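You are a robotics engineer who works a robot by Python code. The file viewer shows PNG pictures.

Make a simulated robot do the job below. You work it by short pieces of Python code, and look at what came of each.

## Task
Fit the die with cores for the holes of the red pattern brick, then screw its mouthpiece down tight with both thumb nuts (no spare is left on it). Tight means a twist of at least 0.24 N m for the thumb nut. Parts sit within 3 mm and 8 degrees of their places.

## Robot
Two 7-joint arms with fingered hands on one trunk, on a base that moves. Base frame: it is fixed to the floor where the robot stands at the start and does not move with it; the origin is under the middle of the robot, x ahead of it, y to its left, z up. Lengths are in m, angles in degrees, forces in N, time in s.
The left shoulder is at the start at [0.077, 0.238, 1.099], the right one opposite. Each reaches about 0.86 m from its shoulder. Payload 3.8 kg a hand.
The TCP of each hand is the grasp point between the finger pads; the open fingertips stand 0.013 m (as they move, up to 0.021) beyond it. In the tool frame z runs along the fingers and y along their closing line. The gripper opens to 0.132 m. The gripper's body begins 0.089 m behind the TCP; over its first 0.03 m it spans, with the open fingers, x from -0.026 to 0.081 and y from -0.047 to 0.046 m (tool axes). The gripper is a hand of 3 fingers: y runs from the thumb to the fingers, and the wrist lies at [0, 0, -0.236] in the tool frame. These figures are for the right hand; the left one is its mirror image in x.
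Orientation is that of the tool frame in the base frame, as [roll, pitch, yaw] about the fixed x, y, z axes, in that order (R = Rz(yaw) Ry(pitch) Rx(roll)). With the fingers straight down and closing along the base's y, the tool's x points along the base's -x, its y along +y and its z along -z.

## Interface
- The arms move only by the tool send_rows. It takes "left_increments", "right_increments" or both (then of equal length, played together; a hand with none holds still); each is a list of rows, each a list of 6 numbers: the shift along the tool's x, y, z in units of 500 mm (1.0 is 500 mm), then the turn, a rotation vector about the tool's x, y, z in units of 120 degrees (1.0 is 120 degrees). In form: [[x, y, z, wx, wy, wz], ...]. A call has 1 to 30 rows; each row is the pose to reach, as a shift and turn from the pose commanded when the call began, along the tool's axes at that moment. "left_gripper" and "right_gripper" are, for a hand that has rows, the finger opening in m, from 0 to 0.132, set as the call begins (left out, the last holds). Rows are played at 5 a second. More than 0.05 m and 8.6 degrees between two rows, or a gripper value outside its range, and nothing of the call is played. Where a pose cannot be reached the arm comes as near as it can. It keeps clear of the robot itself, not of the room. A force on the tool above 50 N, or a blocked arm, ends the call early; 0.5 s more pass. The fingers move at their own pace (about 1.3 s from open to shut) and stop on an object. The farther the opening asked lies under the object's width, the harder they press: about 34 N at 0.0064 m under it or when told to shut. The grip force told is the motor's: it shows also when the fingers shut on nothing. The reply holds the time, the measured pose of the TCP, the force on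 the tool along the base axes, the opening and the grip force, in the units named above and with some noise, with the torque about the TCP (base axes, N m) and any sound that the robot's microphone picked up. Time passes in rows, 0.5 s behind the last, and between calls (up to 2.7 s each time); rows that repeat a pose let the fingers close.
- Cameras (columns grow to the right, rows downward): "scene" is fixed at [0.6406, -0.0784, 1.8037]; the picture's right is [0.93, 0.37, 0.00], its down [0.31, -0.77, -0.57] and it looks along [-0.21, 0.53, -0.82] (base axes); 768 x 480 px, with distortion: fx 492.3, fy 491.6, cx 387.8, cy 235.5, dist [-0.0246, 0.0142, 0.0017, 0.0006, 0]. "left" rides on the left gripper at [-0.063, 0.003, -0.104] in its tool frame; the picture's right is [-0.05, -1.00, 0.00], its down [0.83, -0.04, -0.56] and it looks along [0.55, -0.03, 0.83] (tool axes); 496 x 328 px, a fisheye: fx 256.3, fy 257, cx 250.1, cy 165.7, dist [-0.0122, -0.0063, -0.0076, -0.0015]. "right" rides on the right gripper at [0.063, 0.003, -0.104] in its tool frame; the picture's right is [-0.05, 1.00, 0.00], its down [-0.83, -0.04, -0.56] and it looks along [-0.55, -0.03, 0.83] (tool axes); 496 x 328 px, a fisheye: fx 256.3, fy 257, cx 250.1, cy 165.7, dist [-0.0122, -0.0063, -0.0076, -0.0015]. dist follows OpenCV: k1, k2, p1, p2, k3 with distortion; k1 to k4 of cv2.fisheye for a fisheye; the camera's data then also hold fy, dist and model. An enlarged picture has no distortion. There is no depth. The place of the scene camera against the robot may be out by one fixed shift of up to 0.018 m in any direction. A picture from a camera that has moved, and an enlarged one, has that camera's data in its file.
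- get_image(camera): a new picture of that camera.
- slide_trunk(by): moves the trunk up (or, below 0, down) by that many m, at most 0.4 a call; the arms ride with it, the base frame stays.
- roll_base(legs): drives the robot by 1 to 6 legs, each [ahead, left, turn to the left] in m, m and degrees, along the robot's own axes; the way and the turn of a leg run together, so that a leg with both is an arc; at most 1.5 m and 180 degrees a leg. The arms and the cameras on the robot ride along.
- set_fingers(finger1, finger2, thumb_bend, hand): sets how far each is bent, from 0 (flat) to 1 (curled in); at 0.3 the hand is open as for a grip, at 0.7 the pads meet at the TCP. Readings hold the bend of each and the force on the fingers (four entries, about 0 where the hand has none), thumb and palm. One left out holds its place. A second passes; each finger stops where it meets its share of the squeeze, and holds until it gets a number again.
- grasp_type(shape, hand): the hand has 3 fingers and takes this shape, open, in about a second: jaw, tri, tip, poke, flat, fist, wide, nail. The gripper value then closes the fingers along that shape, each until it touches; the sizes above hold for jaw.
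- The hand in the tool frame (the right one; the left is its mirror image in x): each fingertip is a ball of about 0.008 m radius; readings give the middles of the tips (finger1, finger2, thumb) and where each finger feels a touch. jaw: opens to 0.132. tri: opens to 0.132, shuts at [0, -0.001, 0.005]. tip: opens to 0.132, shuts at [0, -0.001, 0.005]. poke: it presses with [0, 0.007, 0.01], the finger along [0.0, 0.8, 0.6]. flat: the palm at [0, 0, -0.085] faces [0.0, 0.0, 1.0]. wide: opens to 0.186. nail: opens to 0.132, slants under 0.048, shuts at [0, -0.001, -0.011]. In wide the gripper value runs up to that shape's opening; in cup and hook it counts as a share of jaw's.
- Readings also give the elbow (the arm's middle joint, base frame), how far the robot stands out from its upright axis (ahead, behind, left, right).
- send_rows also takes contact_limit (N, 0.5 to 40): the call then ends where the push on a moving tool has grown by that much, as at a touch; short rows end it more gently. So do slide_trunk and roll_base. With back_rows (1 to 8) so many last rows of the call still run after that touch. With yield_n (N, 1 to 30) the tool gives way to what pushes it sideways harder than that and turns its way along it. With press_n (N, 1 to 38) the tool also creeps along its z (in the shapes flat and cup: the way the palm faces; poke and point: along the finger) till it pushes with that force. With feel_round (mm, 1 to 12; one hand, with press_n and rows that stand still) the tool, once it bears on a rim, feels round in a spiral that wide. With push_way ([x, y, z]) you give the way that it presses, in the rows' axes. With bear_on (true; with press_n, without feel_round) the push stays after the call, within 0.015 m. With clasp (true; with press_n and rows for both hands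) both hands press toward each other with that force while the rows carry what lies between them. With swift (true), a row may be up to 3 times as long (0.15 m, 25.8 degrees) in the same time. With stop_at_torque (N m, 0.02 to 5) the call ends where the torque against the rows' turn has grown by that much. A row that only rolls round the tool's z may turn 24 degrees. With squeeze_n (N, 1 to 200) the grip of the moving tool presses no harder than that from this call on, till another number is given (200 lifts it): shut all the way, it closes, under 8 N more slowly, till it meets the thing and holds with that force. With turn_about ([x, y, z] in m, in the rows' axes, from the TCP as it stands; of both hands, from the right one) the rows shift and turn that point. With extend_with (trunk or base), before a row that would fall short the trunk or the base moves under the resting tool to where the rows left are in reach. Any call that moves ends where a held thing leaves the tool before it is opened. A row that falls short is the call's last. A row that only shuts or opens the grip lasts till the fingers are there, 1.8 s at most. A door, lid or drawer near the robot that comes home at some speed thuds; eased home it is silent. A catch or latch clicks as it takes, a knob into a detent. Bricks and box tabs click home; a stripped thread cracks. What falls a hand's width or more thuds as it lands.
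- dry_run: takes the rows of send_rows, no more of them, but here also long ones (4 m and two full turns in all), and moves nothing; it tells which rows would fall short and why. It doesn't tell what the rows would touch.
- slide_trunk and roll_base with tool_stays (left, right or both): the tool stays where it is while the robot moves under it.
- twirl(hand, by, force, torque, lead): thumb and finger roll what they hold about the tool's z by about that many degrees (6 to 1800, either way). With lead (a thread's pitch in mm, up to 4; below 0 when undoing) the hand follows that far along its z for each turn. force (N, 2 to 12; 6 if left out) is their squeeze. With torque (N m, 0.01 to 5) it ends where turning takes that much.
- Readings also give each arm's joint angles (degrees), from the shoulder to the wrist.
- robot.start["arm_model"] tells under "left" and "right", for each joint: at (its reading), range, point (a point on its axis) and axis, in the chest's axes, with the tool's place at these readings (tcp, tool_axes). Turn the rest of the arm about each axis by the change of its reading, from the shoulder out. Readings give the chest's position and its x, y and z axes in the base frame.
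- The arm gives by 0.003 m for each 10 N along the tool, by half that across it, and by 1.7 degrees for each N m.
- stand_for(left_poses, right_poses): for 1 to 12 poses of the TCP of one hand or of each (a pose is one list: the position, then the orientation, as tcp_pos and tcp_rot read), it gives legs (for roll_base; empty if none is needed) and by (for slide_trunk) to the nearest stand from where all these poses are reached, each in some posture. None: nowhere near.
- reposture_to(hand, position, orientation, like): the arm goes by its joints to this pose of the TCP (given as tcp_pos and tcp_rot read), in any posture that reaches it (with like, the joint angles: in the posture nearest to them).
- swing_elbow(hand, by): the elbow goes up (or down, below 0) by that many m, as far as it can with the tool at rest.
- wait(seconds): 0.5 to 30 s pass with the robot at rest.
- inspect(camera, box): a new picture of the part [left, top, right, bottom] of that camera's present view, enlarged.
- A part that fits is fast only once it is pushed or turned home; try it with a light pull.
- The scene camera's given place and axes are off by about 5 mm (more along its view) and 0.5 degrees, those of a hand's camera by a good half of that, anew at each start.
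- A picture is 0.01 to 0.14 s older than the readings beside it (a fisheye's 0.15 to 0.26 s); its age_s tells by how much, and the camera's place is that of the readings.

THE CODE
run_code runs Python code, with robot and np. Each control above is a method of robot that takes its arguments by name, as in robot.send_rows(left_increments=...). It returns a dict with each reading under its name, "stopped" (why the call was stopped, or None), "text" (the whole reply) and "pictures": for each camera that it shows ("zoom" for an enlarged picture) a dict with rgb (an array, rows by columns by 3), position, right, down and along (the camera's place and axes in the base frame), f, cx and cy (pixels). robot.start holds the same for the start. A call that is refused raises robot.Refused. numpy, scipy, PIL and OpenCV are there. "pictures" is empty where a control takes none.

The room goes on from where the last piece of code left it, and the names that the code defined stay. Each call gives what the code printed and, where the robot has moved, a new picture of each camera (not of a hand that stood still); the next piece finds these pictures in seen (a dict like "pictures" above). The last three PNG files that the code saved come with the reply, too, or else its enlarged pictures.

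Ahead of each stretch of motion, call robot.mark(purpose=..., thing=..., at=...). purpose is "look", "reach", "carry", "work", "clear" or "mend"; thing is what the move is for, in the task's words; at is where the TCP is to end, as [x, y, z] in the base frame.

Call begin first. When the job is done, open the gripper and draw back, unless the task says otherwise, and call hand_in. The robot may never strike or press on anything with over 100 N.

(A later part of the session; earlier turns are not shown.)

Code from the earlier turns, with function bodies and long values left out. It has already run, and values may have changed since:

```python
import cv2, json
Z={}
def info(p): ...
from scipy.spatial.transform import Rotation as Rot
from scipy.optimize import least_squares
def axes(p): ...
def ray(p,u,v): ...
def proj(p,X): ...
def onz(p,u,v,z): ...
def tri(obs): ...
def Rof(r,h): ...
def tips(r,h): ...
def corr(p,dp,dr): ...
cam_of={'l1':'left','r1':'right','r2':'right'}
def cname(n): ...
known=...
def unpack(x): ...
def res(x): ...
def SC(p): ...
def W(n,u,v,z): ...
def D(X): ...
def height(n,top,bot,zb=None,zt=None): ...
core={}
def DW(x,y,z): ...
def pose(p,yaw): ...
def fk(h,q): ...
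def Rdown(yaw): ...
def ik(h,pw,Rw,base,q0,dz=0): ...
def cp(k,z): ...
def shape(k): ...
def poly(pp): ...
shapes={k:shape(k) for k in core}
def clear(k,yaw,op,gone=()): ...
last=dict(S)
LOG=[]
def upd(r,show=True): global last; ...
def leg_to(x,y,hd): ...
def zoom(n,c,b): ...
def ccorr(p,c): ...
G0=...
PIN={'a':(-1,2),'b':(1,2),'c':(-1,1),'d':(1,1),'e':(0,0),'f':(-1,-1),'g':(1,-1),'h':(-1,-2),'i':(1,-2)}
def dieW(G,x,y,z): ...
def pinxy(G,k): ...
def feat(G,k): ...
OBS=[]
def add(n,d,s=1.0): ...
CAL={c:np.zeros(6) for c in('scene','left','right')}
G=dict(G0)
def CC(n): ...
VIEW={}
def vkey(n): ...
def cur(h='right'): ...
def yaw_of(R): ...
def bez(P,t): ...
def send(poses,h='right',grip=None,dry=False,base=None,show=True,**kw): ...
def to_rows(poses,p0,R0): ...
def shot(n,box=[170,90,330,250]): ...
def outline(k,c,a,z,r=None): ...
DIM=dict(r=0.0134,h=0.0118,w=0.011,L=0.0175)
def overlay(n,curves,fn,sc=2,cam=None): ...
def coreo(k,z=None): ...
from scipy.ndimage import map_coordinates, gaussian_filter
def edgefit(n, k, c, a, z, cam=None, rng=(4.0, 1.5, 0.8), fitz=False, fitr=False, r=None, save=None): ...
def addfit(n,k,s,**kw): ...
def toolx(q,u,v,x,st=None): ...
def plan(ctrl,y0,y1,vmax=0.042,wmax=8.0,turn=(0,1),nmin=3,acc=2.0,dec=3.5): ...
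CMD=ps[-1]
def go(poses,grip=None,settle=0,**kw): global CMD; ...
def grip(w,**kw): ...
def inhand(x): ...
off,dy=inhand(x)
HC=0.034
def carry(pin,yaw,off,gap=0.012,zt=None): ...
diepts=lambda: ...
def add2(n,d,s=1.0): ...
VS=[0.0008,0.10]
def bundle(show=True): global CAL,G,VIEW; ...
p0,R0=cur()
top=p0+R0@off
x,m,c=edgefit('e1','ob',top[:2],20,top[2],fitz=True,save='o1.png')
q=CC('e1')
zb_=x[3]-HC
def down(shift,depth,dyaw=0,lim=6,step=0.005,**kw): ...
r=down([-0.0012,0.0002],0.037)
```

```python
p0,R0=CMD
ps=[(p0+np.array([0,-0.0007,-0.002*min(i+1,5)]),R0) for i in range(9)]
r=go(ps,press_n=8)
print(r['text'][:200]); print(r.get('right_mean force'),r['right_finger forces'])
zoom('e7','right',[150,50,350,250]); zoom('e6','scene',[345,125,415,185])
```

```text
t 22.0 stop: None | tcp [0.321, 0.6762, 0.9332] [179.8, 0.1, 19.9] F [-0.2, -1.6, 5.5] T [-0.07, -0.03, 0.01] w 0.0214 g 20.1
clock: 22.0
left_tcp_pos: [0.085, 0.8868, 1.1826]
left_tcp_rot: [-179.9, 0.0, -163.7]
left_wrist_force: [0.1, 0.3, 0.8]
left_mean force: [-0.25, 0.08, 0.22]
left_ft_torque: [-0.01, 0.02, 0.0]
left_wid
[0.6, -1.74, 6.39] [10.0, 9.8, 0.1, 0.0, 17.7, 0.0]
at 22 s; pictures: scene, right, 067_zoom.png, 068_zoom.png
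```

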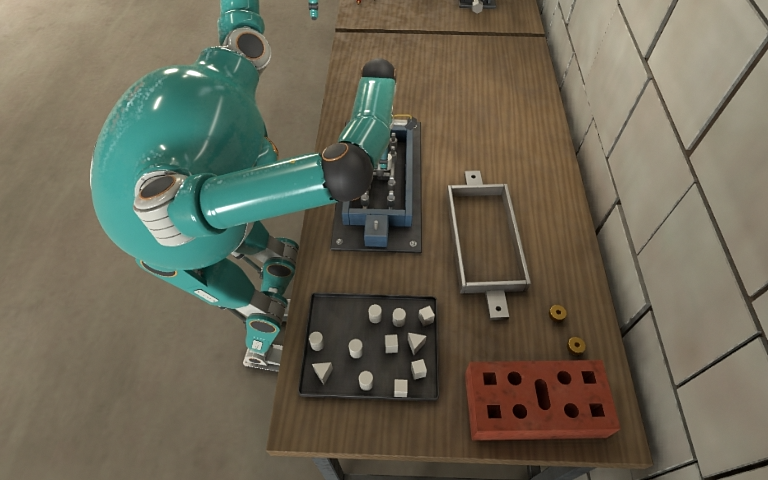

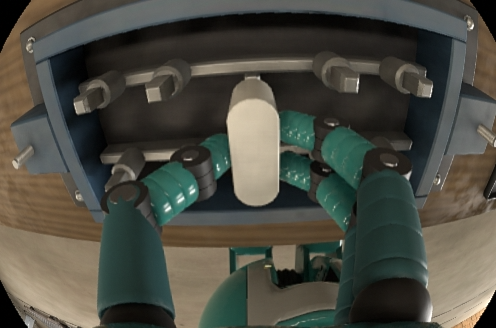

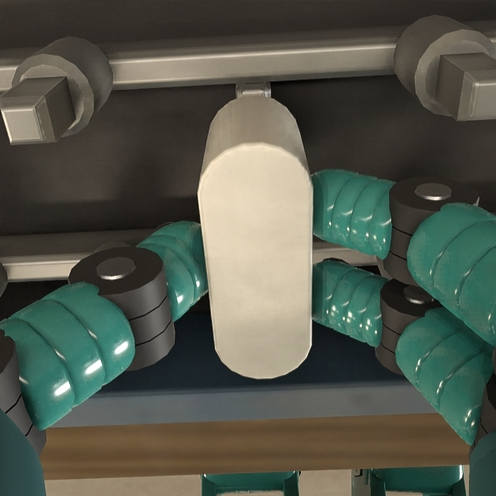

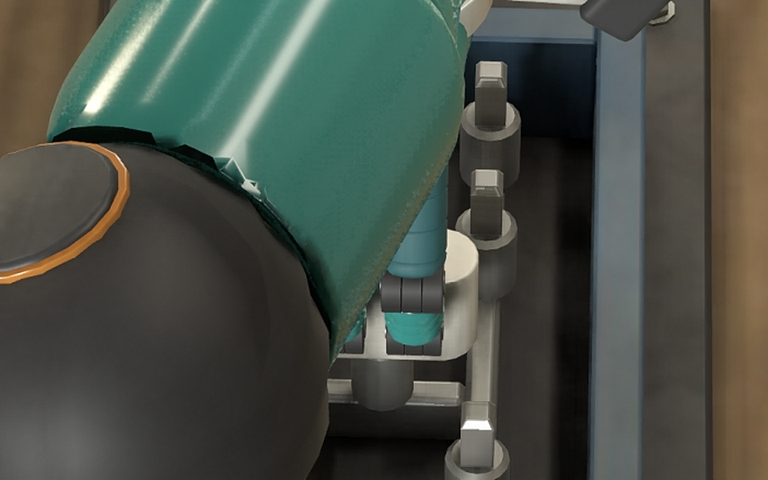

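```python
def arcpath(p0,p1,up0,up1,zt0,zt1,rad=0.07):
    # straight up by up0, over at heights zt0..zt1 with round corners, straight down the last up1
    p0=np.array(p0,float);p1=np.array(p1,float); d=p1-p0; d[2]=0; L=np.linalg.norm(d); e=d/max(L,1e-9); rr=min(rad,L/2.2)
    A=np.array([p0[0],p0[1],zt0]);B=np.array([p1[0],p1[1],zt1]); u=(B-A)/np.linalg.norm(B-A); t=np.linspace(0,1,60)
    return np.vstack([np.linspace(p0,p0+[0,0,up0],20),bez([p0+[0,0,up0],A,A+u*rr],t),np.linspace(A+u*rr,B-u*rr,100),bez([B-u*rr,B,p1+[0,0,up1]],t),np.linspace(p1+[0,0,up1],p1,20)])
def along(Pp,y0,y1,vmax=0.042,wmax=8.0,turn=(0,1),nmin=3,acc=2.5,dec=3.5,Rf=None):
    s=np.r_[0,np.cumsum(np.linalg.norm(np.diff(Pp,axis=0),axis=1)+1e-9)]; u=s/s[-1]
    w=np.clip((u-turn[0])/(turn[1]-turn[0]),0,1); Y=y0+(y1-y0)*w
    c=np.r_[0,np.cumsum(np.maximum(np.diff(s)/vmax,np.abs(np.diff(Y))/wmax)+1e-9)]
    n=nmin
    while True:
        k=np.arange(n)+0.5; v=np.minimum(1,np.minimum(k/acc,np.sin(np.pi/2*np.minimum(1,(n-k)/dec))**2))
        if v.sum()>=c[-1]: break
        n+=1
    cs=np.cumsum(v)/v.sum()*c[-1]
    return [(np.array([np.interp(x,c,Pp[:,i]) for i in range(3)]),Rdown(np.interp(x,c,Y))) for x in cs]
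for k in core: core[k]=(feat(G,k),core[k][1])
gone={'ob'}
def clear(k,yaw,op=0.04):
    c=core[k][0][:2]; R=Rdown(yaw)[:2,:2]; y=op/2+0.008
    T=c+np.array([[0.012,y],[-0.012,y],[0,-y],[0.012,y+.006],[-0.012,y+.006],[0,-y-.006]])@R.T
    best=(1,'')
    for j in list(core)+['tA','tB']:
        if j==k or j in gone: continue
        s=shape(j) if j in core else shapes[j]
        d=np.min(np.linalg.norm(s[None]-T[:,None],axis=2))-0.010
        if d<best[0]: best=(d,j)
    return round(float(best[0]*1000),1),best[1]
for k in('c1','c2','c3','c4','c5'): print(k,[(y,clear(k,y)) for y in(20,35,50,70,90,110)])
def fetch(k,yaw,op=0.042,zpre=0.915):
    p0,R0=CMD; tg=np.array([*core[k][0][:2],zpre])
    ps=[CMD]+along(arcpath(p0,tg,0.022,0.003,0.985,0.965),yaw_of(R0),yaw,turn=(0.1,0.9))
    robot.mark(purpose='reach',thing={'c':'round core','q':'square core'}[k[0]],at=[float(tg[0]),float(tg[1]),0.882])
    r=go(ps,grip=op,settle=1)
    return look_core(k)
def look_core(k,n='g1',box=[180,60,320,200]):
    zoom(n,'right',box)
    x,m,c=edgefit(n,k,core[k][0][:2],core[k][1],G['zc'],save='o1.png')
    print(k,'fit',x,m,c,'moved',np.round((x[:2]-core[k][0][:2])*1000,1),'in tool',inhand(x)); return x
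CMD=cur()
x=fetch('c3',35)
zoom('s1','scene',[345,125,415,185]); overlay('s1',[outline('ob',feat(G,'e'),G['ang'],G['zw']+HC)],'o2.png',sc=1)
print(edgefit('s1','ob',feat(G,'e'),G['ang'],G['zw']+HC),feat(G,'e'))
```

```text
c1 [(20, (5.8, 'tB')), (35, (5.5, 'tB')), (50, (4.9, 'tB')), (70, (8.0, 'tB')), (90, (15.1, 'tB')), (110, (22.3, 'c2'))]
c2 [(20, (8.6, 'c5')), (35, (10.7, 'c5')), (50, (9.6, 'c5')), (70, (9.7, 'c5')), (90, (13.0, 'q1')), (110, (14.0, 'q1'))]
c3 [(20, (12.3, 'q1')), (35, (11.7, 'c4')), (50, (4.1, 'c4')), (70, (-6.7, 'c4')), (90, (-8.6, 'c4')), (110, (-7.1, 'c4'))]
c4 [(20, (-1.9, 'tA')), (35, (-2.0, 'tA')), (50, (2.8, 'tA')), (70, (-3.3, 'tA')), (90, (-5.3, 'c3')), (110, (-6.6, 'c3'))]
c5 [(20, (14.6, 'c2')), (35, (10.9, 'c2')), (50, (11.5, 'c2')), (70, (10.9, 'q4')), (90, (8.7, 'q4')), (110, (10.6, 'q4'))]
t 27.5 stop: None | tcp [0.4595, 0.3203, 0.912] [-179.9, 0.0, 35.2] F [-0.9, 0.1, -0.7] T [-0.04, 0.02, 0.01] w 0.0431 g 0.0
c3 fit [0.4583 0.3214 0.     0.8888 0.0134] 0.15 64 moved [0.5 1.6] in tool (array([-0.0004, -0.0016,  0.0232]), np.float64(-35.2))
(array([ 0.3211,  0.6764, 20.0616,  0.9383,  0.0115]), 0.02, 64) [0.3218 0.6749 0.926 ]
at 28 s; pictures: scene, right, o1.png, o2.png
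```

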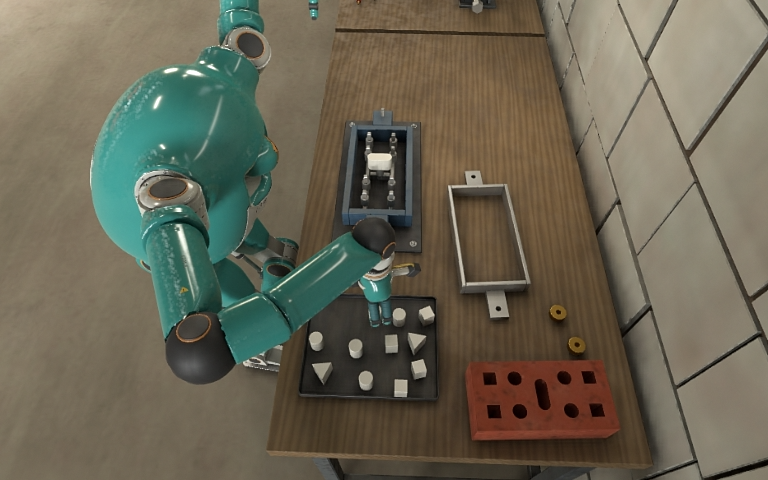

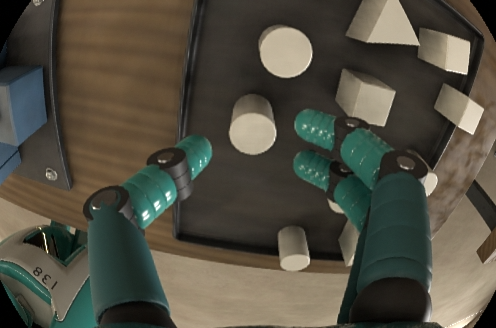

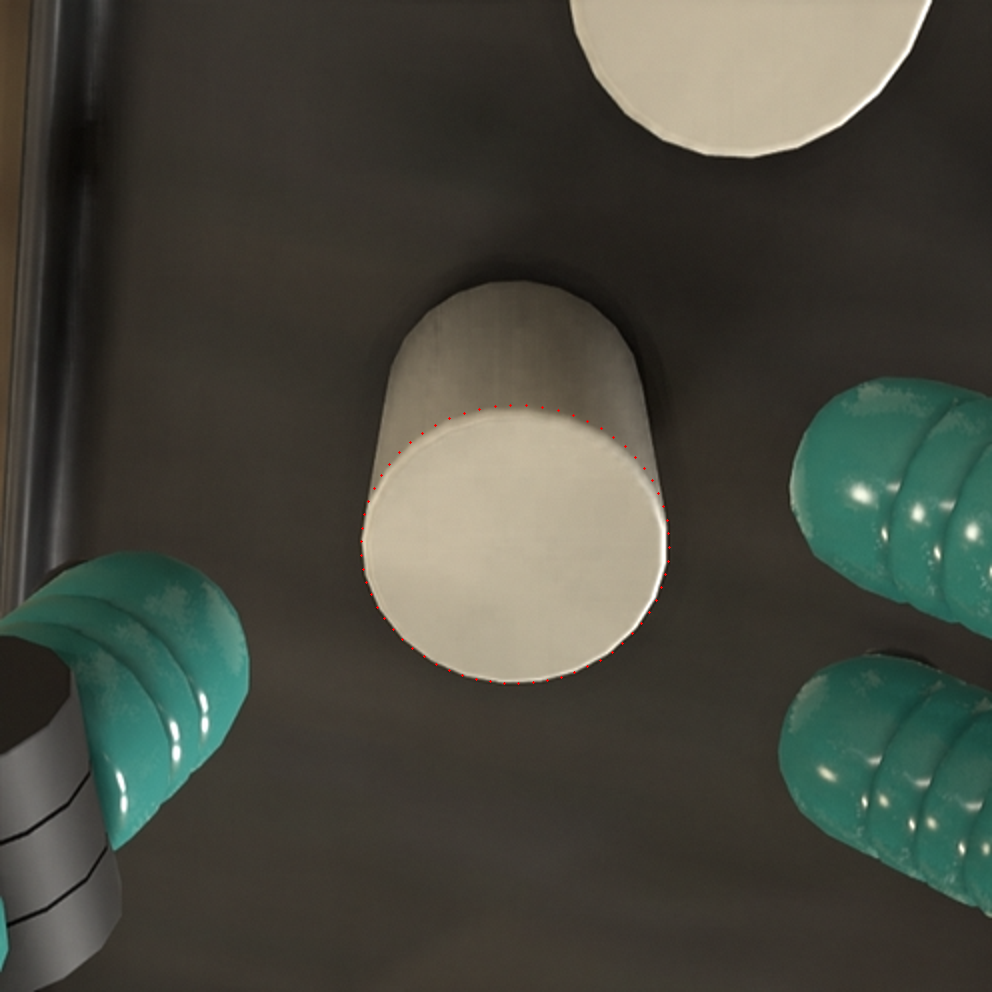

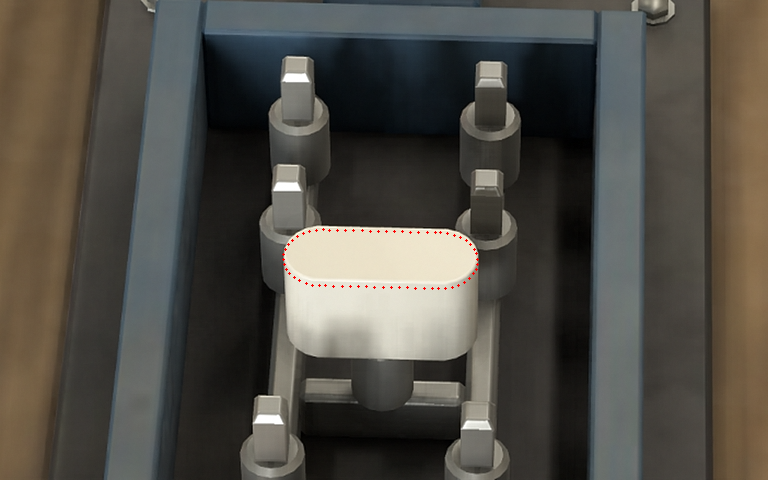

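```python
q=CC('s1')
def zat(q,xy,v): return least_squares(lambda z: proj(q,[xy[0],xy[1],z[0]])[0,1]-v,[0.9]).x[0]
fe=dieW(G,0,-0.0115,0); print('top',zat(q,fe,284),'bottom',zat(q,fe,359.5))
print('shoulder',zat(CC('d1'),dieW(G,0,-0.0096,0),391), 'tang top',zat(q,dieW(G,0.0307,0.0478,0),176))
x=edgefit('g1','c3',core['c3'][0][:2],0,G['zc'],fitz=True); print(x,core['c3'][0],last['right_tcp_pos'],CMD[0])
print(last['chest position'])
```

```text
top 0.9394457392655629 bottom 0.9061074801175598
shoulder 0.9032057236615998 tang top 0.9261092318839508
(array([0.4574, 0.3209, 0.    , 0.8869, 0.0134]), 0.02, 64) [0.4577 0.3198 0.8888] [0.4595, 0.3203, 0.912] [0.4577 0.3198 0.915 ]
[-0.0126, 0.479, 1.1003]
at 28 s; pictures: none, as the robot has not moved
```

```python
q=CC('e2'); P_=dieW(G,0.0307+0.005,0.0954-0.005,0)
for uv in[(403,377),(467,348)]:
    s=least_squares(lambda z: proj(q,[P_[0],P_[1],z[0]])[0]-np.array(uv)/2,[0.91]); print('z',s.x,s.fun)
def pick(k,xy,yaw,yoff,ztop=None,sq=20):
    global CMD
    CMD=cur(); p0,R0=CMD; R=Rdown(yaw)
    tg=np.array([xy[0],xy[1],(ztop or G['zc'])-0.0065])-R@np.array([0,yoff,0])
    ps=plan([p0,[tg[0],tg[1],p0[2]-0.004],tg+[0,0,0.015],tg],yaw_of(R0),yaw,vmax=0.02)
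    robot.mark(purpose='reach',thing={'c':'round core','q':'square core'}[k[0]],at=[float(v) for v in tg])
    go(ps); r=grip(0.0,squeeze_n=sq); CMD=cur()
    zoom('g2','right',[190,90,320,220])
    x,m,c=edgefit('g2',k,xy,core[k][1],G['zc'],fitz=True,save='o1.png'); o=inhand(x); print('held',x,m,c,o); return o
off,dy=pick('c3',(0.4576,0.3205),35,0.002)
```

```text
z [0.9232] [-0.464  -1.0123]
z [0.9065] [-0.5272 -1.1503]
t 28.7 stop: None | tcp [0.4555, 0.3217, 0.8819] [-179.9, 0.0, 35.2] F [0.1, 0.5, -0.3] T [-0.02, 0.0, -0.03] w 0.0431 g 0.0
t 30.2 stop: None | tcp [0.4557, 0.3215, 0.8819] [-179.9, 0.0, 35.2] F [0.1, 0.7, 0.2] T [0.0, -0.03, 0.0] w 0.0193 g 20.3
  tips [[0.0117, 0.0169, 0.0057], [-0.0117, 0.0176, 0.0046], [-0.0001, -0.0179, 0.0039]] ff [6.5, 7.2, 0.0, 0.0, 13.7, 0.0] [('right_touch', [[0.0076, 0.0125, 0.0049], [-0.0095, 0.0125, 0.0048], [-0.0005, -0.0103, 0.0035]])]
held [0.4561 0.321  0.     0.8884 0.0134] 0.04 45 (array([ 0.    ,  0.0006, -0.0065]), np.float64(-35.2))
at 30 s; pictures: scene, right, o1.png
```

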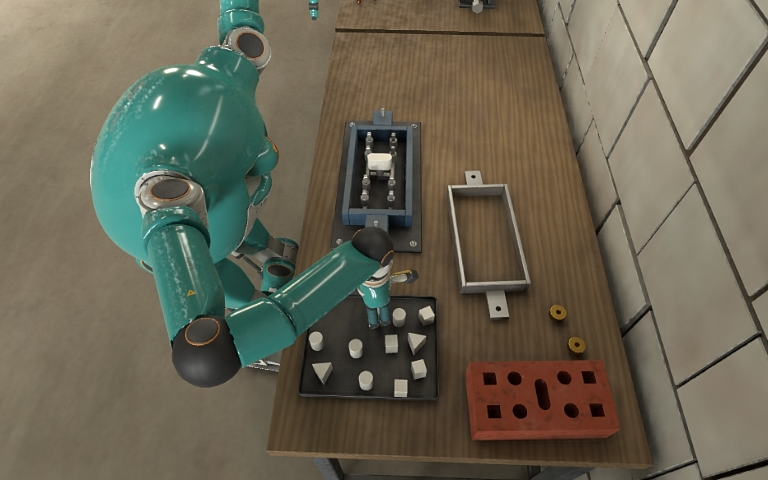

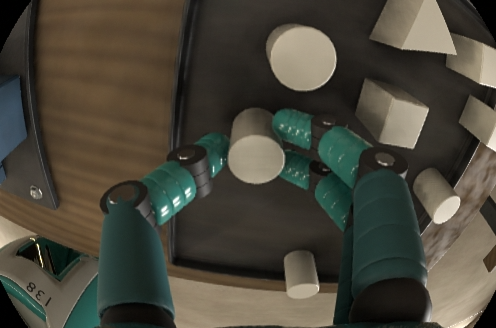

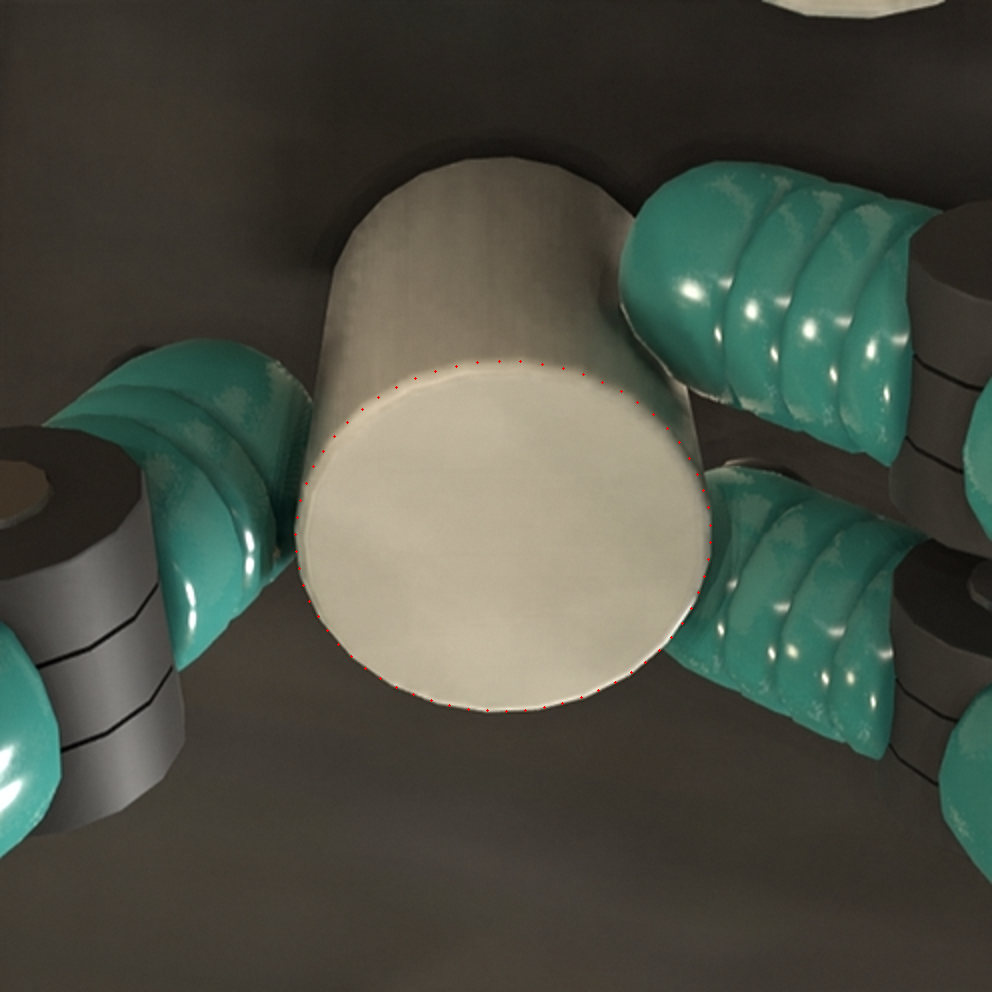

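```python
gone.add('c3')
def carry(k,pin,yaw,off,gap=0.008):
    p0,R0=CMD; P_=feat(G,pin); R=Rdown(yaw)
    tg=np.array([P_[0],P_[1],P_[2]+gap+HC])-R@off
    ps=along(arcpath(p0,tg,0.038,0.003,0.985,0.998),yaw_of(R0),yaw,turn=(0.1,0.9))
    robot.mark(purpose='carry',thing={'c':'round core','q':'square core'}[k[0]],at=[float(tg[0]),float(tg[1]),float(tg[2]-gap-0.02)])
    go(ps,settle=2); print('aim',tg)
    return check(k,pin,off)
def tangsq(k):
    x,y=pinxy(G,k); h=0.0037
    return np.array([dieW(G,x+a*h,y+b*h,G['zt']) for a,b in[(-1,-1),(0,-1),(1,-1),(1,0),(1,1),(0,1),(-1,1),(-1,0)] for _ in(0,1)])
def check(k,pin,off):
    p0,R0=cur(); top=p0+R0@off
    zoom('h1','right',[190,90,320,220])
    x,m,c=edgefit('h1',k,top[:2],yaw_of(R0),top[2],fitz=True,rng=(2,1,0.6)); o=inhand(x)
    bot=np.array([x[0],x[1],x[3]])+R0[:,2]*HC
    sh=feat(G,pin)-bot; print('held',m,c,o,'to pin (mm)',np.round(sh*1000,2))
    zoom('h2','right',[140,20,370,250]); overlay('h2',[tangsq(j) for j in PIN]+[outline(k,x[:2],x[2],x[3])],'o1.png')
    return sh,x
sh,x=carry('c3','d',G['ang']+90,off)
```

```text
t 34.0 stop: None | tcp [0.3346, 0.7338, 0.959] [179.9, 0.0, 109.9] F [0.3, 0.9, -0.8] T [0.0, -0.01, 0.01] w 0.0188 g 20.7
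aim [0.3338 0.7301 0.9615]
held 0.06 44 (array([-0.0008,  0.003 , -0.0081]), np.float64(0.0)) to pin (mm) [-3.38 -3.75 -7.15]
at 34 s; pictures: scene, right, o1.png
```

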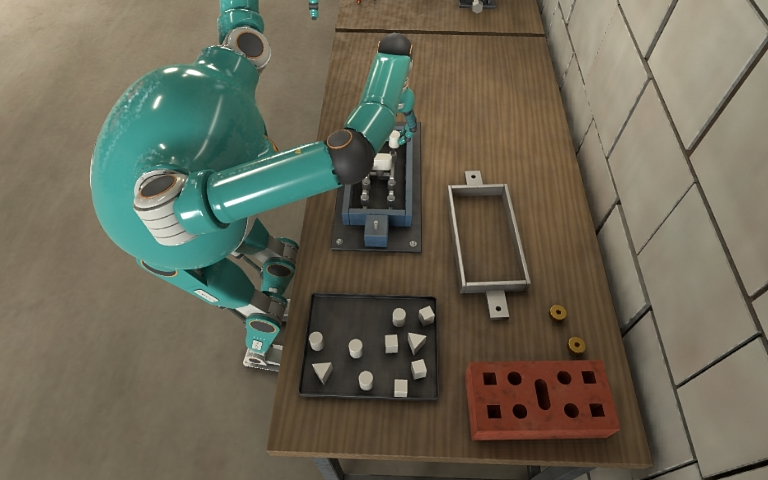

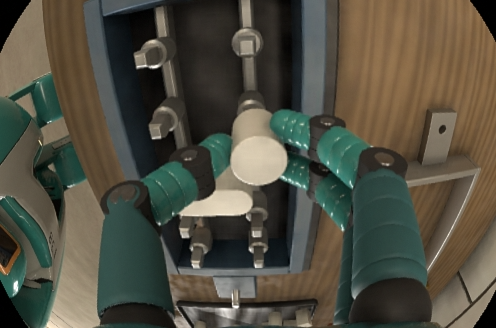

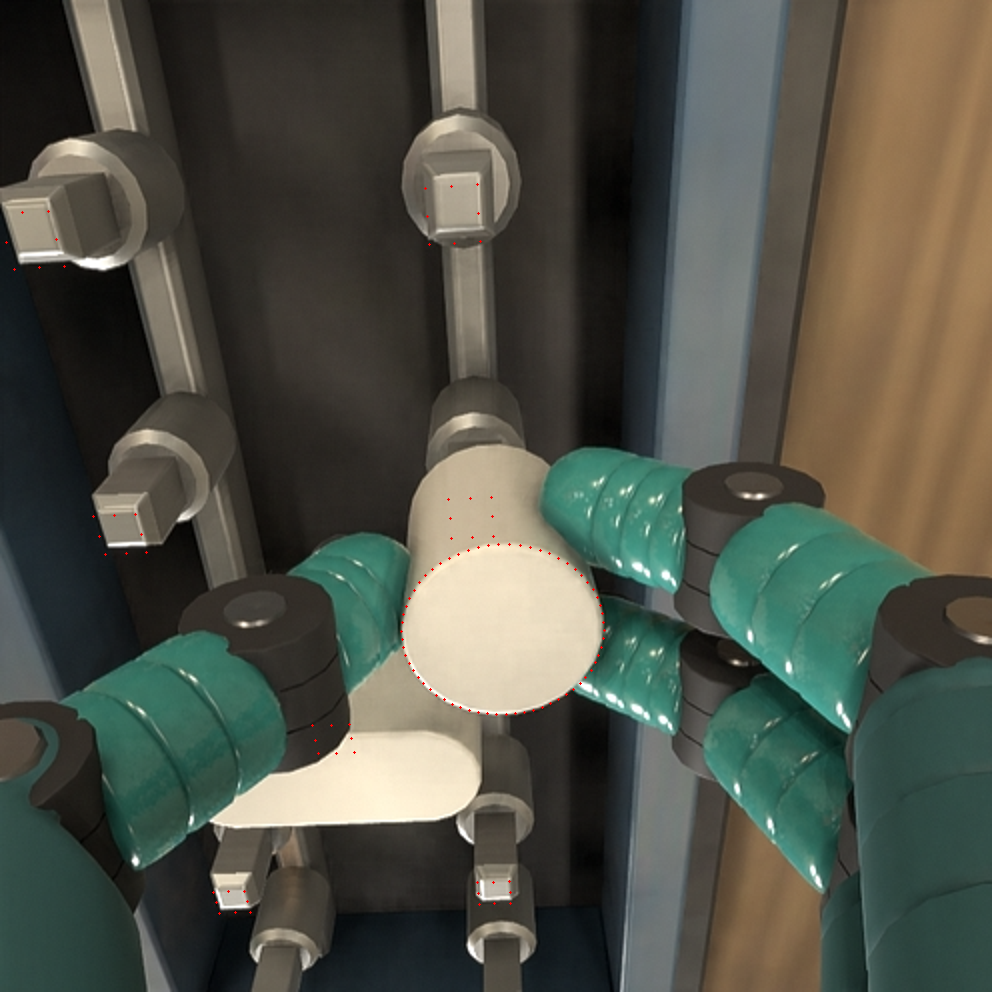

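```python
Z['h2old']=Z['h2']; cam_of['h2old']='right'
r=upd(robot.wait(seconds=0.5)); print(r['right_fingertips'],r['right_touch'])
sh,x=check('c3','d',off)
overlay('h1',[outline('c',x[:2],0,x[3]),outline('c',x[:2],0,x[3]-HC)],'o2.png')
zoom('s2','scene',[365,120,425,180]); overlay('s2',[outline('c',x[:2],0,x[3]),outline('c',x[:2],0,x[3]-HC),tangsq('d')],'o3.png',sc=1)
```

```text
t 34.5 stop: None | tcp [0.3346, 0.7337, 0.9591] [179.9, 0.0, 109.9] F [0.5, 0.2, -1.1] T [0.01, 0.05, -0.01] w 0.0188 g 20.5
[[0.0114, 0.0162, 0.0051], [-0.0117, 0.0176, 0.0046], [-0.0006, -0.0167, 0.0034]] [[0.0086, 0.0132, 0.0047], [-0.0098, 0.0128, 0.005], [-0.0002, -0.0107, 0.0032]]
held 0.05 44 (array([-0.0008,  0.003 , -0.0081]), np.float64(0.0)) to pin (mm) [-3.38 -3.64 -7.21]
at 35 s; pictures: scene, o1.png, o2.png, o3.png
```

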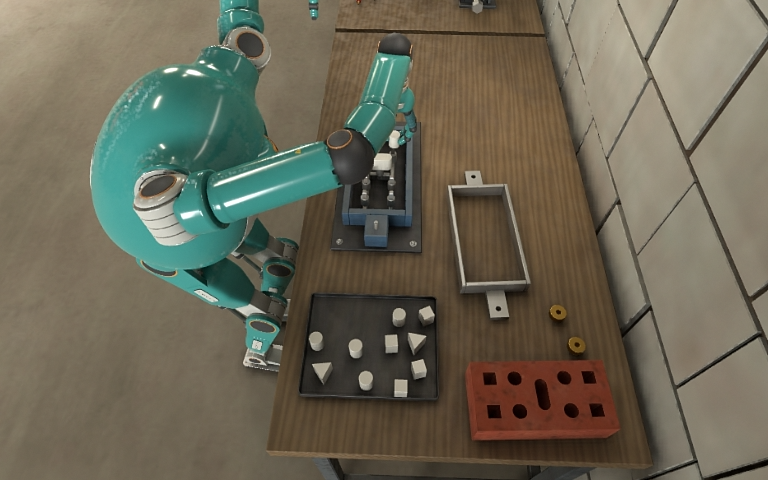

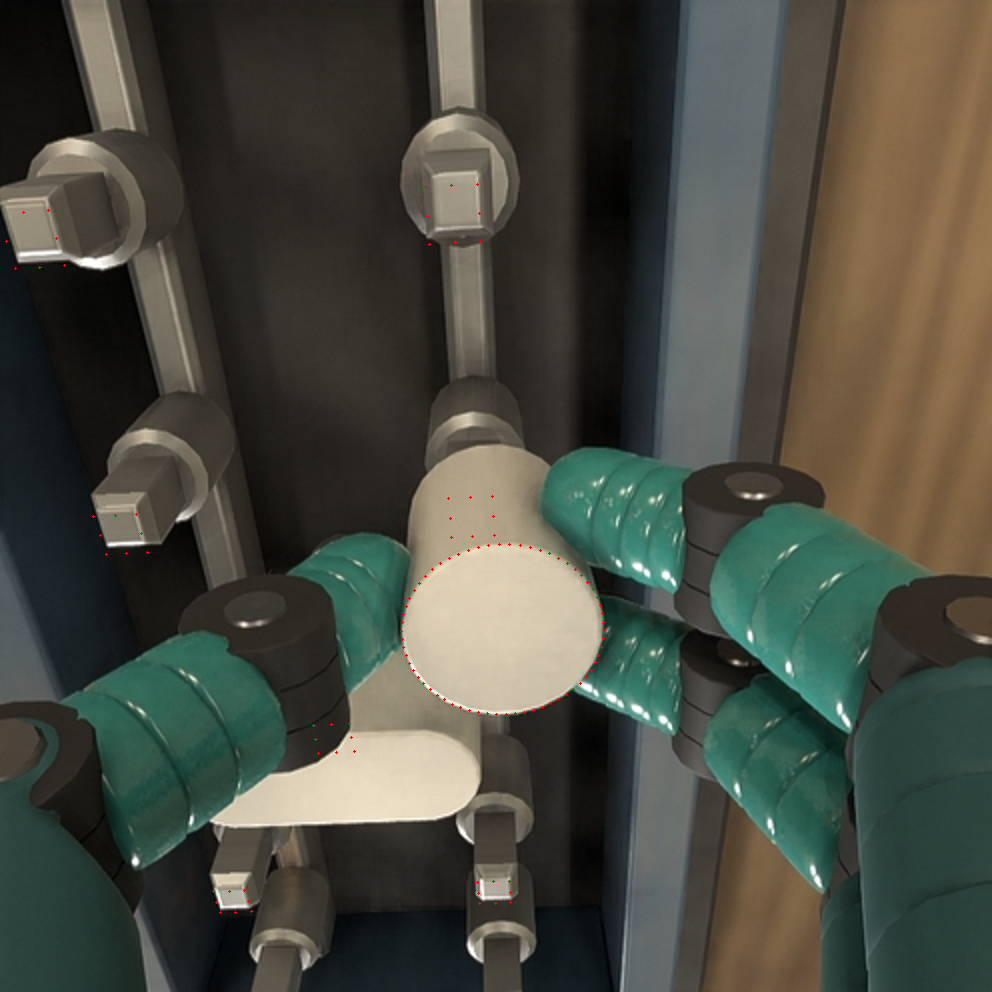

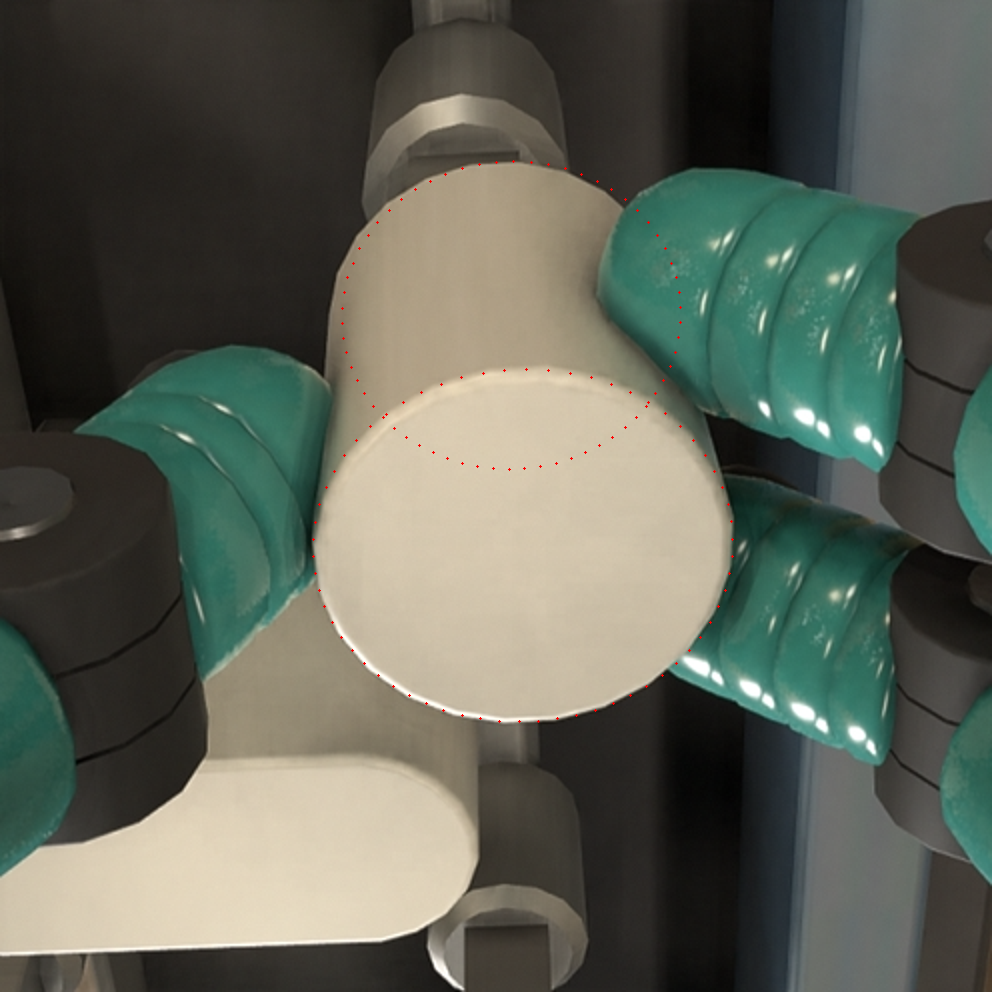

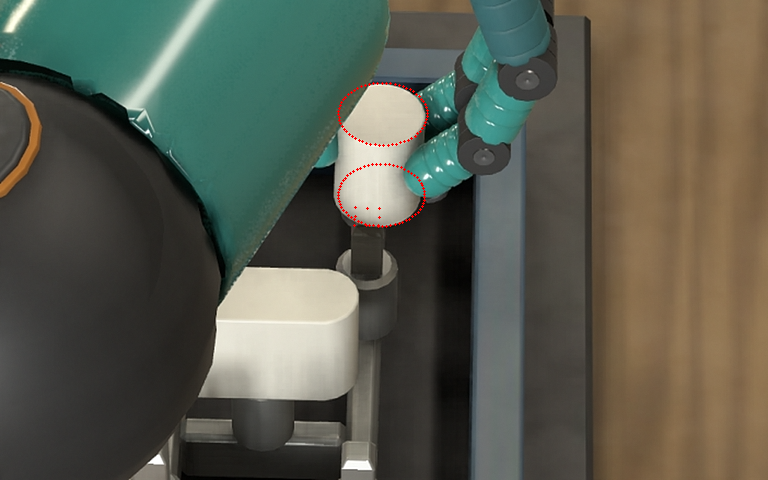

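```python
add2('h2',dict(b=(456,200),a=(33,226),c=(119.5,523),f=(232,895),g=(494,885)),0.7)
VS=[0.0008,0.15]
bundle()
def corefit(n,k,top,yaw,R0,cam=None,save=None,rng=(2,1,0.6)):
    # full pose of a held core: top outline plus the visible part of the bottom rim
    q=cam or CC(n); im=np.array(Z[n]['rgb']).astype(float); g=gaussian_filter(im,(1,1,0)); H,Wd=g.shape[:2]
    teal=cv2.dilate(((g[...,1]>g[...,0]*1.15)&(g[...,1]>45)).astype(np.uint8),np.ones((7,7)))
    O=outline(k,(0,0),0,0); O2=outline(k,(0,0),0,0,{'c':DIM['r'],'q':DIM['h']}[k[0]]+0.001)
    if k[0]=='q':
        t=np.repeat(np.arange(4),12)*np.pi/2; O2=O+0.001*np.c_[np.cos(t),np.sin(t),0*t]
        fr=np.arange(len(O))<12
        side=np.array([[DIM['h'],s*DIM['h'],-z] for s in(-1,1) for z in np.linspace(0.018,0.031,6)]); sn=side+0.001*np.c_[0*side[:,0],np.sign(side[:,1]),0*side[:,0]]
    else:
        fr=O[:,0]>0.15*DIM['r']; side=np.zeros((0,3)); sn=side
    B=np.vstack([O,O[fr]-[0,0,HC],side]); B2=np.vstack([O2,O2[fr]-[0,0,HC],sn])
    def tf(y,P): 
        R=Rot.from_euler('z',yaw+y[5],degrees=True).as_matrix()@Rot.from_rotvec(np.radians([y[3],y[4],0])).as_matrix()
        return np.array(top)+y[:3]/1000+P@R.T
    y=np.zeros(6)
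    for R_ in rng:
        u=proj(q,tf(y,B)); nv=proj(q,tf(y,B2))-u; L=np.linalg.norm(nv,axis=1); s=np.arange(-R_,R_+1e-9,0.04)
        P=u[:,None]+nv[:,None]*s[None,:,None]
        pr=np.stack([map_coordinates(g[...,i],[P[...,1],P[...,0]],order=1,mode='nearest') for i in range(3)],-1).sum(-1)
        d=-np.gradient(pr,axis=1); j=np.argmax(np.maximum(d,-0.4*d)*np.exp(-0.5*(s/R_)**2),1); st=np.abs(d[np.arange(len(j)),j])
        e=u+nv*s[j][:,None]; ok=(teal[np.clip(e[:,1],0,H-1).astype(int),np.clip(e[:,0],0,Wd-1).astype(int)]==0)&(st>0.05*np.percentile(st,90)); nn=nv/L[:,None]
        so=least_squares(lambda y: np.r_[(((proj(q,tf(y,B))-e)*nn).sum(1)/L)[ok],y[3:5]*0.03,y[5]*(0.01 if k[0]=='q' else 1)],y,loss='cauchy',f_scale=max(0.15,R_/5)); y=so.x
    if save: overlay(n,[tf(y,B)],save,cam=q)
    T,Bt=tf(y,np.array([[0,0,0],[0,0,-HC]]))
    return T,Bt,yaw+y[5],round(float(np.median(np.abs(so.fun))),2),y
p0,R0=cur()
T,Bt,yw,m,y=corefit('h1','c',p0+R0@np.array([-0.0008,0.003,-0.008]),110,R0,save='o2.png')
print(T,Bt,m,y,'to pin',(feat(G,'d')-Bt)*1000)
overlay('h2',[tangsq(j) for j in PIN],'o1.png')
overlay('s2',[outline('c',T[:2],0,T[2]),outline('c',Bt[:2],0,Bt[2]),tangsq('d')],'o3.png',sc=1)
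```

```text
cost 42.0
scene [ 4.0192  7.4423 -4.0154] [ 0.1567  0.0113 -0.094 ]
left [ 0.5279 -0.3546  0.7417] [0.0039 0.0059 0.1625]
right [-0.9297  1.8253 -3.7297] [-0.0476 -0.1558  0.0682]
{'cx': 0.3216, 'cy': 0.6754, 'ang': 19.9599, 'px': 0.0308, 'py1': 0.048, 'py2': 0.0955, 'zt': 0.9257, 'sy': 0.1851, 'zs': 0.9284, 'wx': 0.0804, 'wy': 0.1467, 'zw': 0.904, 'kx': 0.085, 'ky': 0.1956, 'zk': 0.8632, 'plx': 0.1037, 'ply': 0.2141, 'zp': 0.8587, 'bx': 0.0253, 'by': 0.2061, 'zc': 0.8885, 'q1x': 0.5131, 'q1y': 0.2715, 'q2x': 0.558, 'q2y': 0.3547, 'q3x': 0.5812, 'q3y': 0.2427, 'q4x': 0.5624, 'q4y': 0.195, 'c1x': 0.3722, 'c1y': 0.2208, 'c2x': 0.4515, 'c2y': 0.236, 'c3x': 0.4578, 'c3y': 0.3201, 'c4x': 0.5065, 'c4y': 0.3306, 'c5x': 0.4957, 'c5y': 0.1842, 'obx': 0.4049, 'oby': 0.2895}
left [0.3055 0.3696 1.285 ] [ 0.08 -0.06  0.11] [0.   0.   0.05]
right [0.1852 0.5413 1.2524] [ 0.29 -0.36 -0.45] [0.1  0.   0.01]
right [0.2415 0.0052 1.2529] [0.19 0.25 0.08] [-0.08  0.    0.02]
right [0.3162 0.7941 1.0626] [-0.17  0.77  0.11] [-0.02  0.04 -0.07]
right [0.3822 0.6948 1.0696] [-0.51 -0.89 -0.21] [-0.   -0.02 -0.04]
right [0.4663 0.2746 1.0287] [0.   0.38 0.12] [-0.01 -0.08  0.11]
  out a1 knr [2.6442 0.2779]
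[0.3378 0.733  0.9676] [0.3369 0.7326 0.9336] 0.03 [ 0.1122 -0.9499  0.5045  1.6806  0.15    0.0208] to pin [-2.6809 -1.5937 -7.9369]
at 35 s; pictures: o2.png, o1.png, o3.png
```

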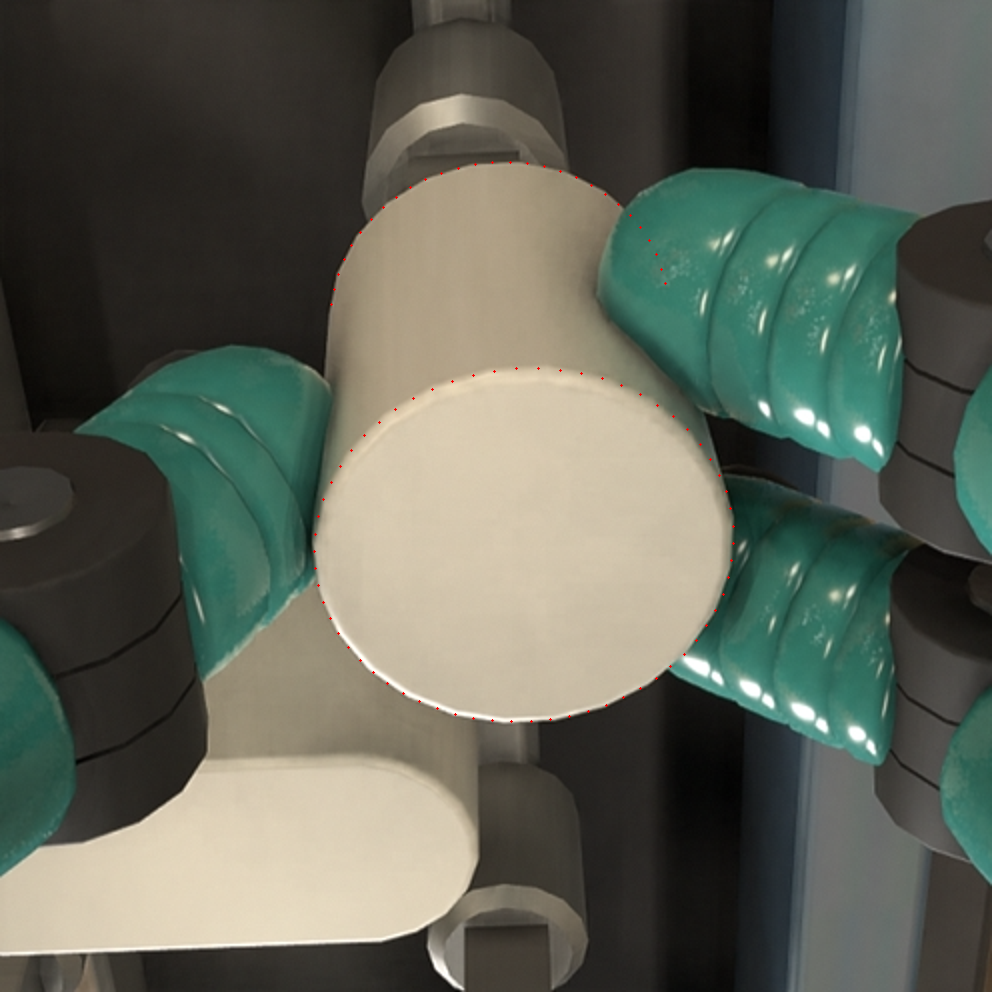

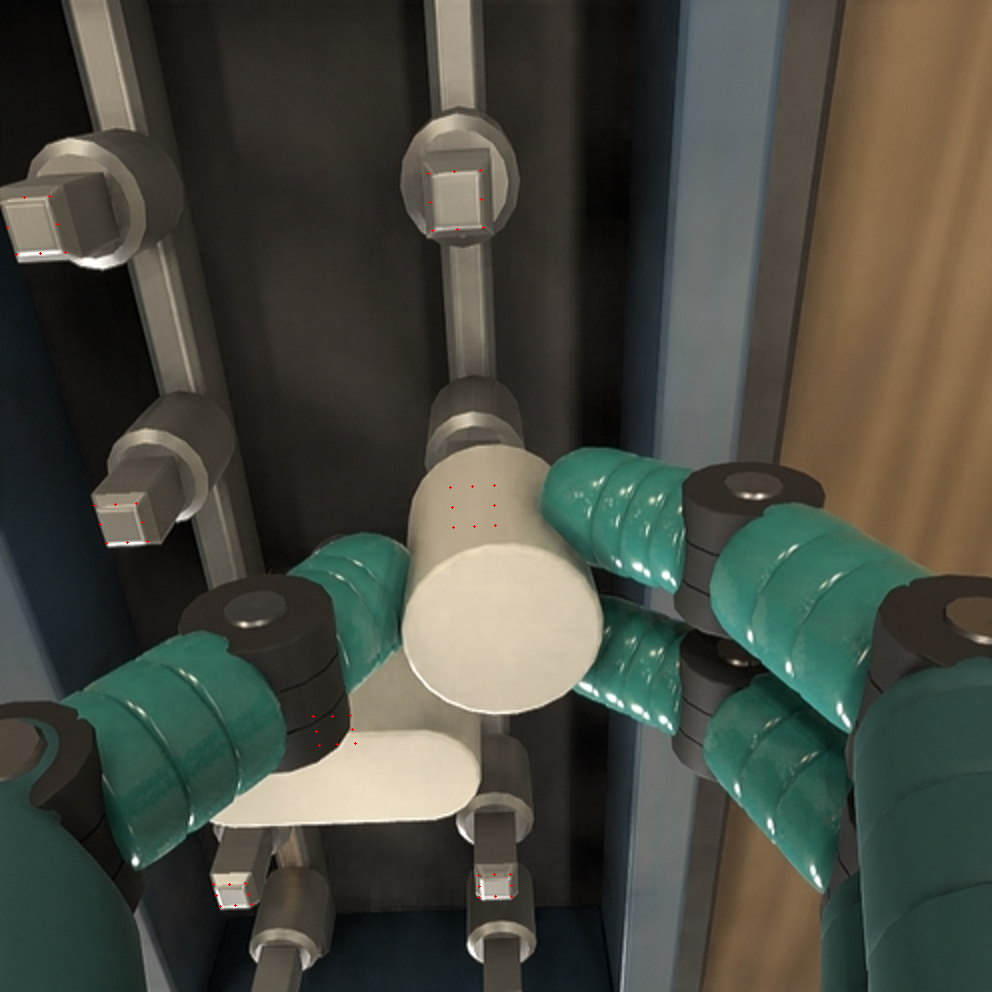

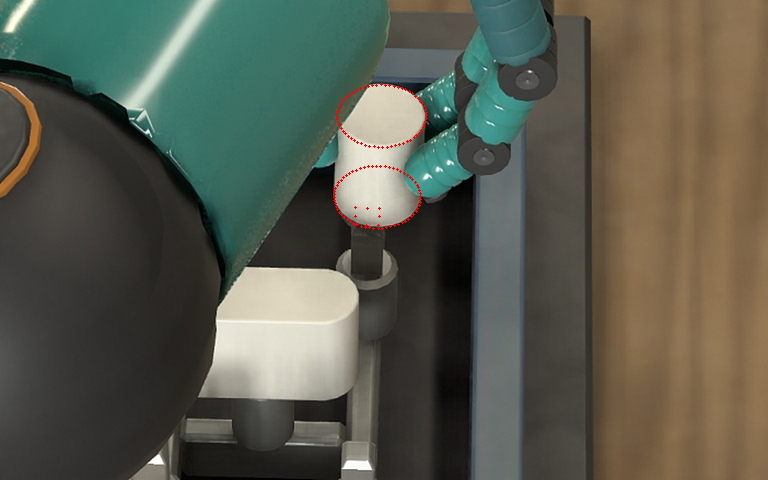

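```python
def insert(T,Bt,target,dyaw=0,depth=0.0215,lim=7,step=0.005):
    pm,Rm=cur(); pc_,Rc_=CMD
    a=(T-Bt)/np.linalg.norm(T-Bt); rv=np.cross(a,[0,0,1.]); Rf=Rot.from_euler('z',dyaw,degrees=True).as_matrix()@Rot.from_rotvec(rv).as_matrix()
    gap=Bt[2]-target[2]
    pn=np.array([target[0],target[1],Bt[2]])+Rf@(pm-Bt); d=pn-pm; R=Rf@Rc_
    zs=[min(0.002,gap/3),gap-0.003]; 
    while zs[-1]<gap+depth-1e-6: zs.append(min(zs[-1]+step,gap+depth))
    ps=[(pc_+d-[0,0,z],R) for z in zs]
    r=go(ps,contact_limit=lim)
    went=pm[2]+d[2]-r['right_tcp_pos'][2]
    print('  into the tang by',round((went-gap)*1000,1),'mm; side error',np.round((np.array(r['right_tcp_pos'])-pn)[:2]*1000,1),'ff',r['right_finger forces'])
    return went-gap
d=insert(T,Bt,feat(G,'d'))
zoom('h1','right',[190,90,320,220]); zoom('s2','scene',[365,120,425,180])
```

```text
t 36.3 stop: None | tcp [0.3325, 0.7296, 0.9316] [178.3, -0.2, 109.9] F [-0.3, -0.2, 2.1] T [-0.02, 0.04, 0.0] w 0.0187 g 20.3
  into the tang by 19.5 mm; side error [ 1.3 -2.2] ff [9.7, 10.2, 0.0, 0.0, 18.4, 0.0]
at 36 s; pictures: scene, right, 088_zoom.png, 089_zoom.png
```

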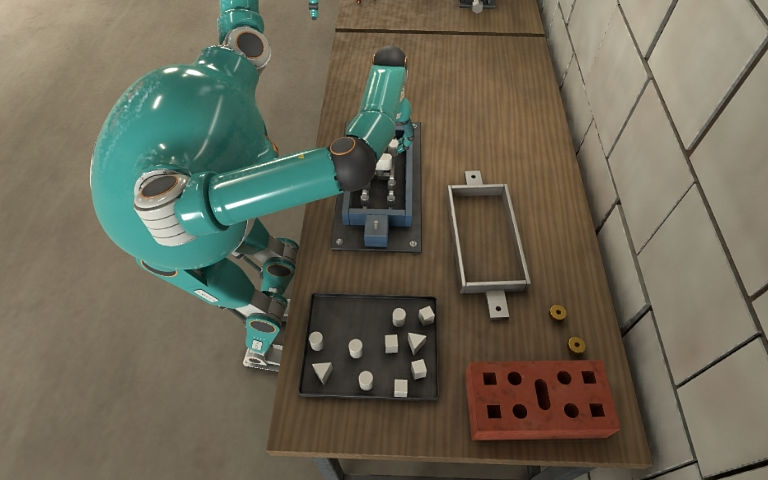

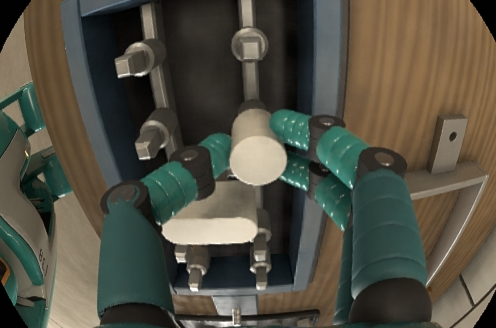

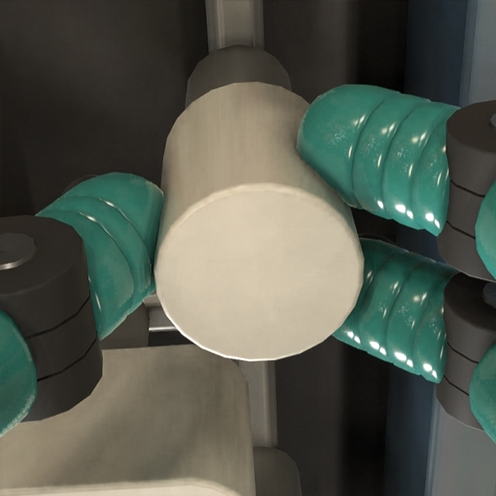

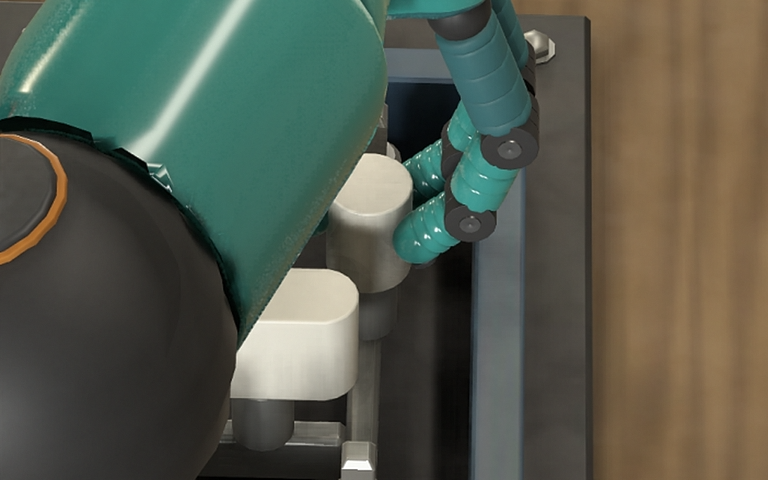

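```python
p0,R0=cur()
T,Bt,yw,m,y=corefit('h1','c',p0+R0@np.array([-0.0008,0.003,-0.008]),110,R0,save='o2.png')
print(T,Bt,m,y,'to pin',(feat(G,'d')-Bt)*1000)
zoom('h2','right',[140,20,370,250]); overlay('h2',[tangsq(j) for j in PIN],'o1.png')
print(edgefit('s2','c',feat(G,'d'),0,0.9397,rng=(2.5,1,0.6),save='o3.png'),feat(G,'d'))
print(CMD[0],last['chest position'],LOG[-2]['chest position'],last['right_joint angles'],LOG[-2]['right_joint angles'])
```

```text
[0.3353 0.7302 0.9405] [0.3356 0.7301 0.9065] 0.03 [-0.0434  0.4699  0.8033 -0.2842  0.3542  0.0103] to pin [-1.3605  0.9043 19.2006]
(array([0.3346, 0.7309, 0.    , 0.9397, 0.0134]), 0.03, 31) [0.3342 0.731  0.9257]
[0.3305 0.7282 0.932 ] [-0.0132, 0.4784, 1.1002] [-0.013, 0.4786, 1.1001] [126.6, 18.0, -79.3, 78.7, -79.4, 87.0, -96.1] [128.7, 17.6, -77.5, 74.6, -76.1, 90.3, -98.9]
at 36 s; pictures: o2.png, o1.png, o3.png
```

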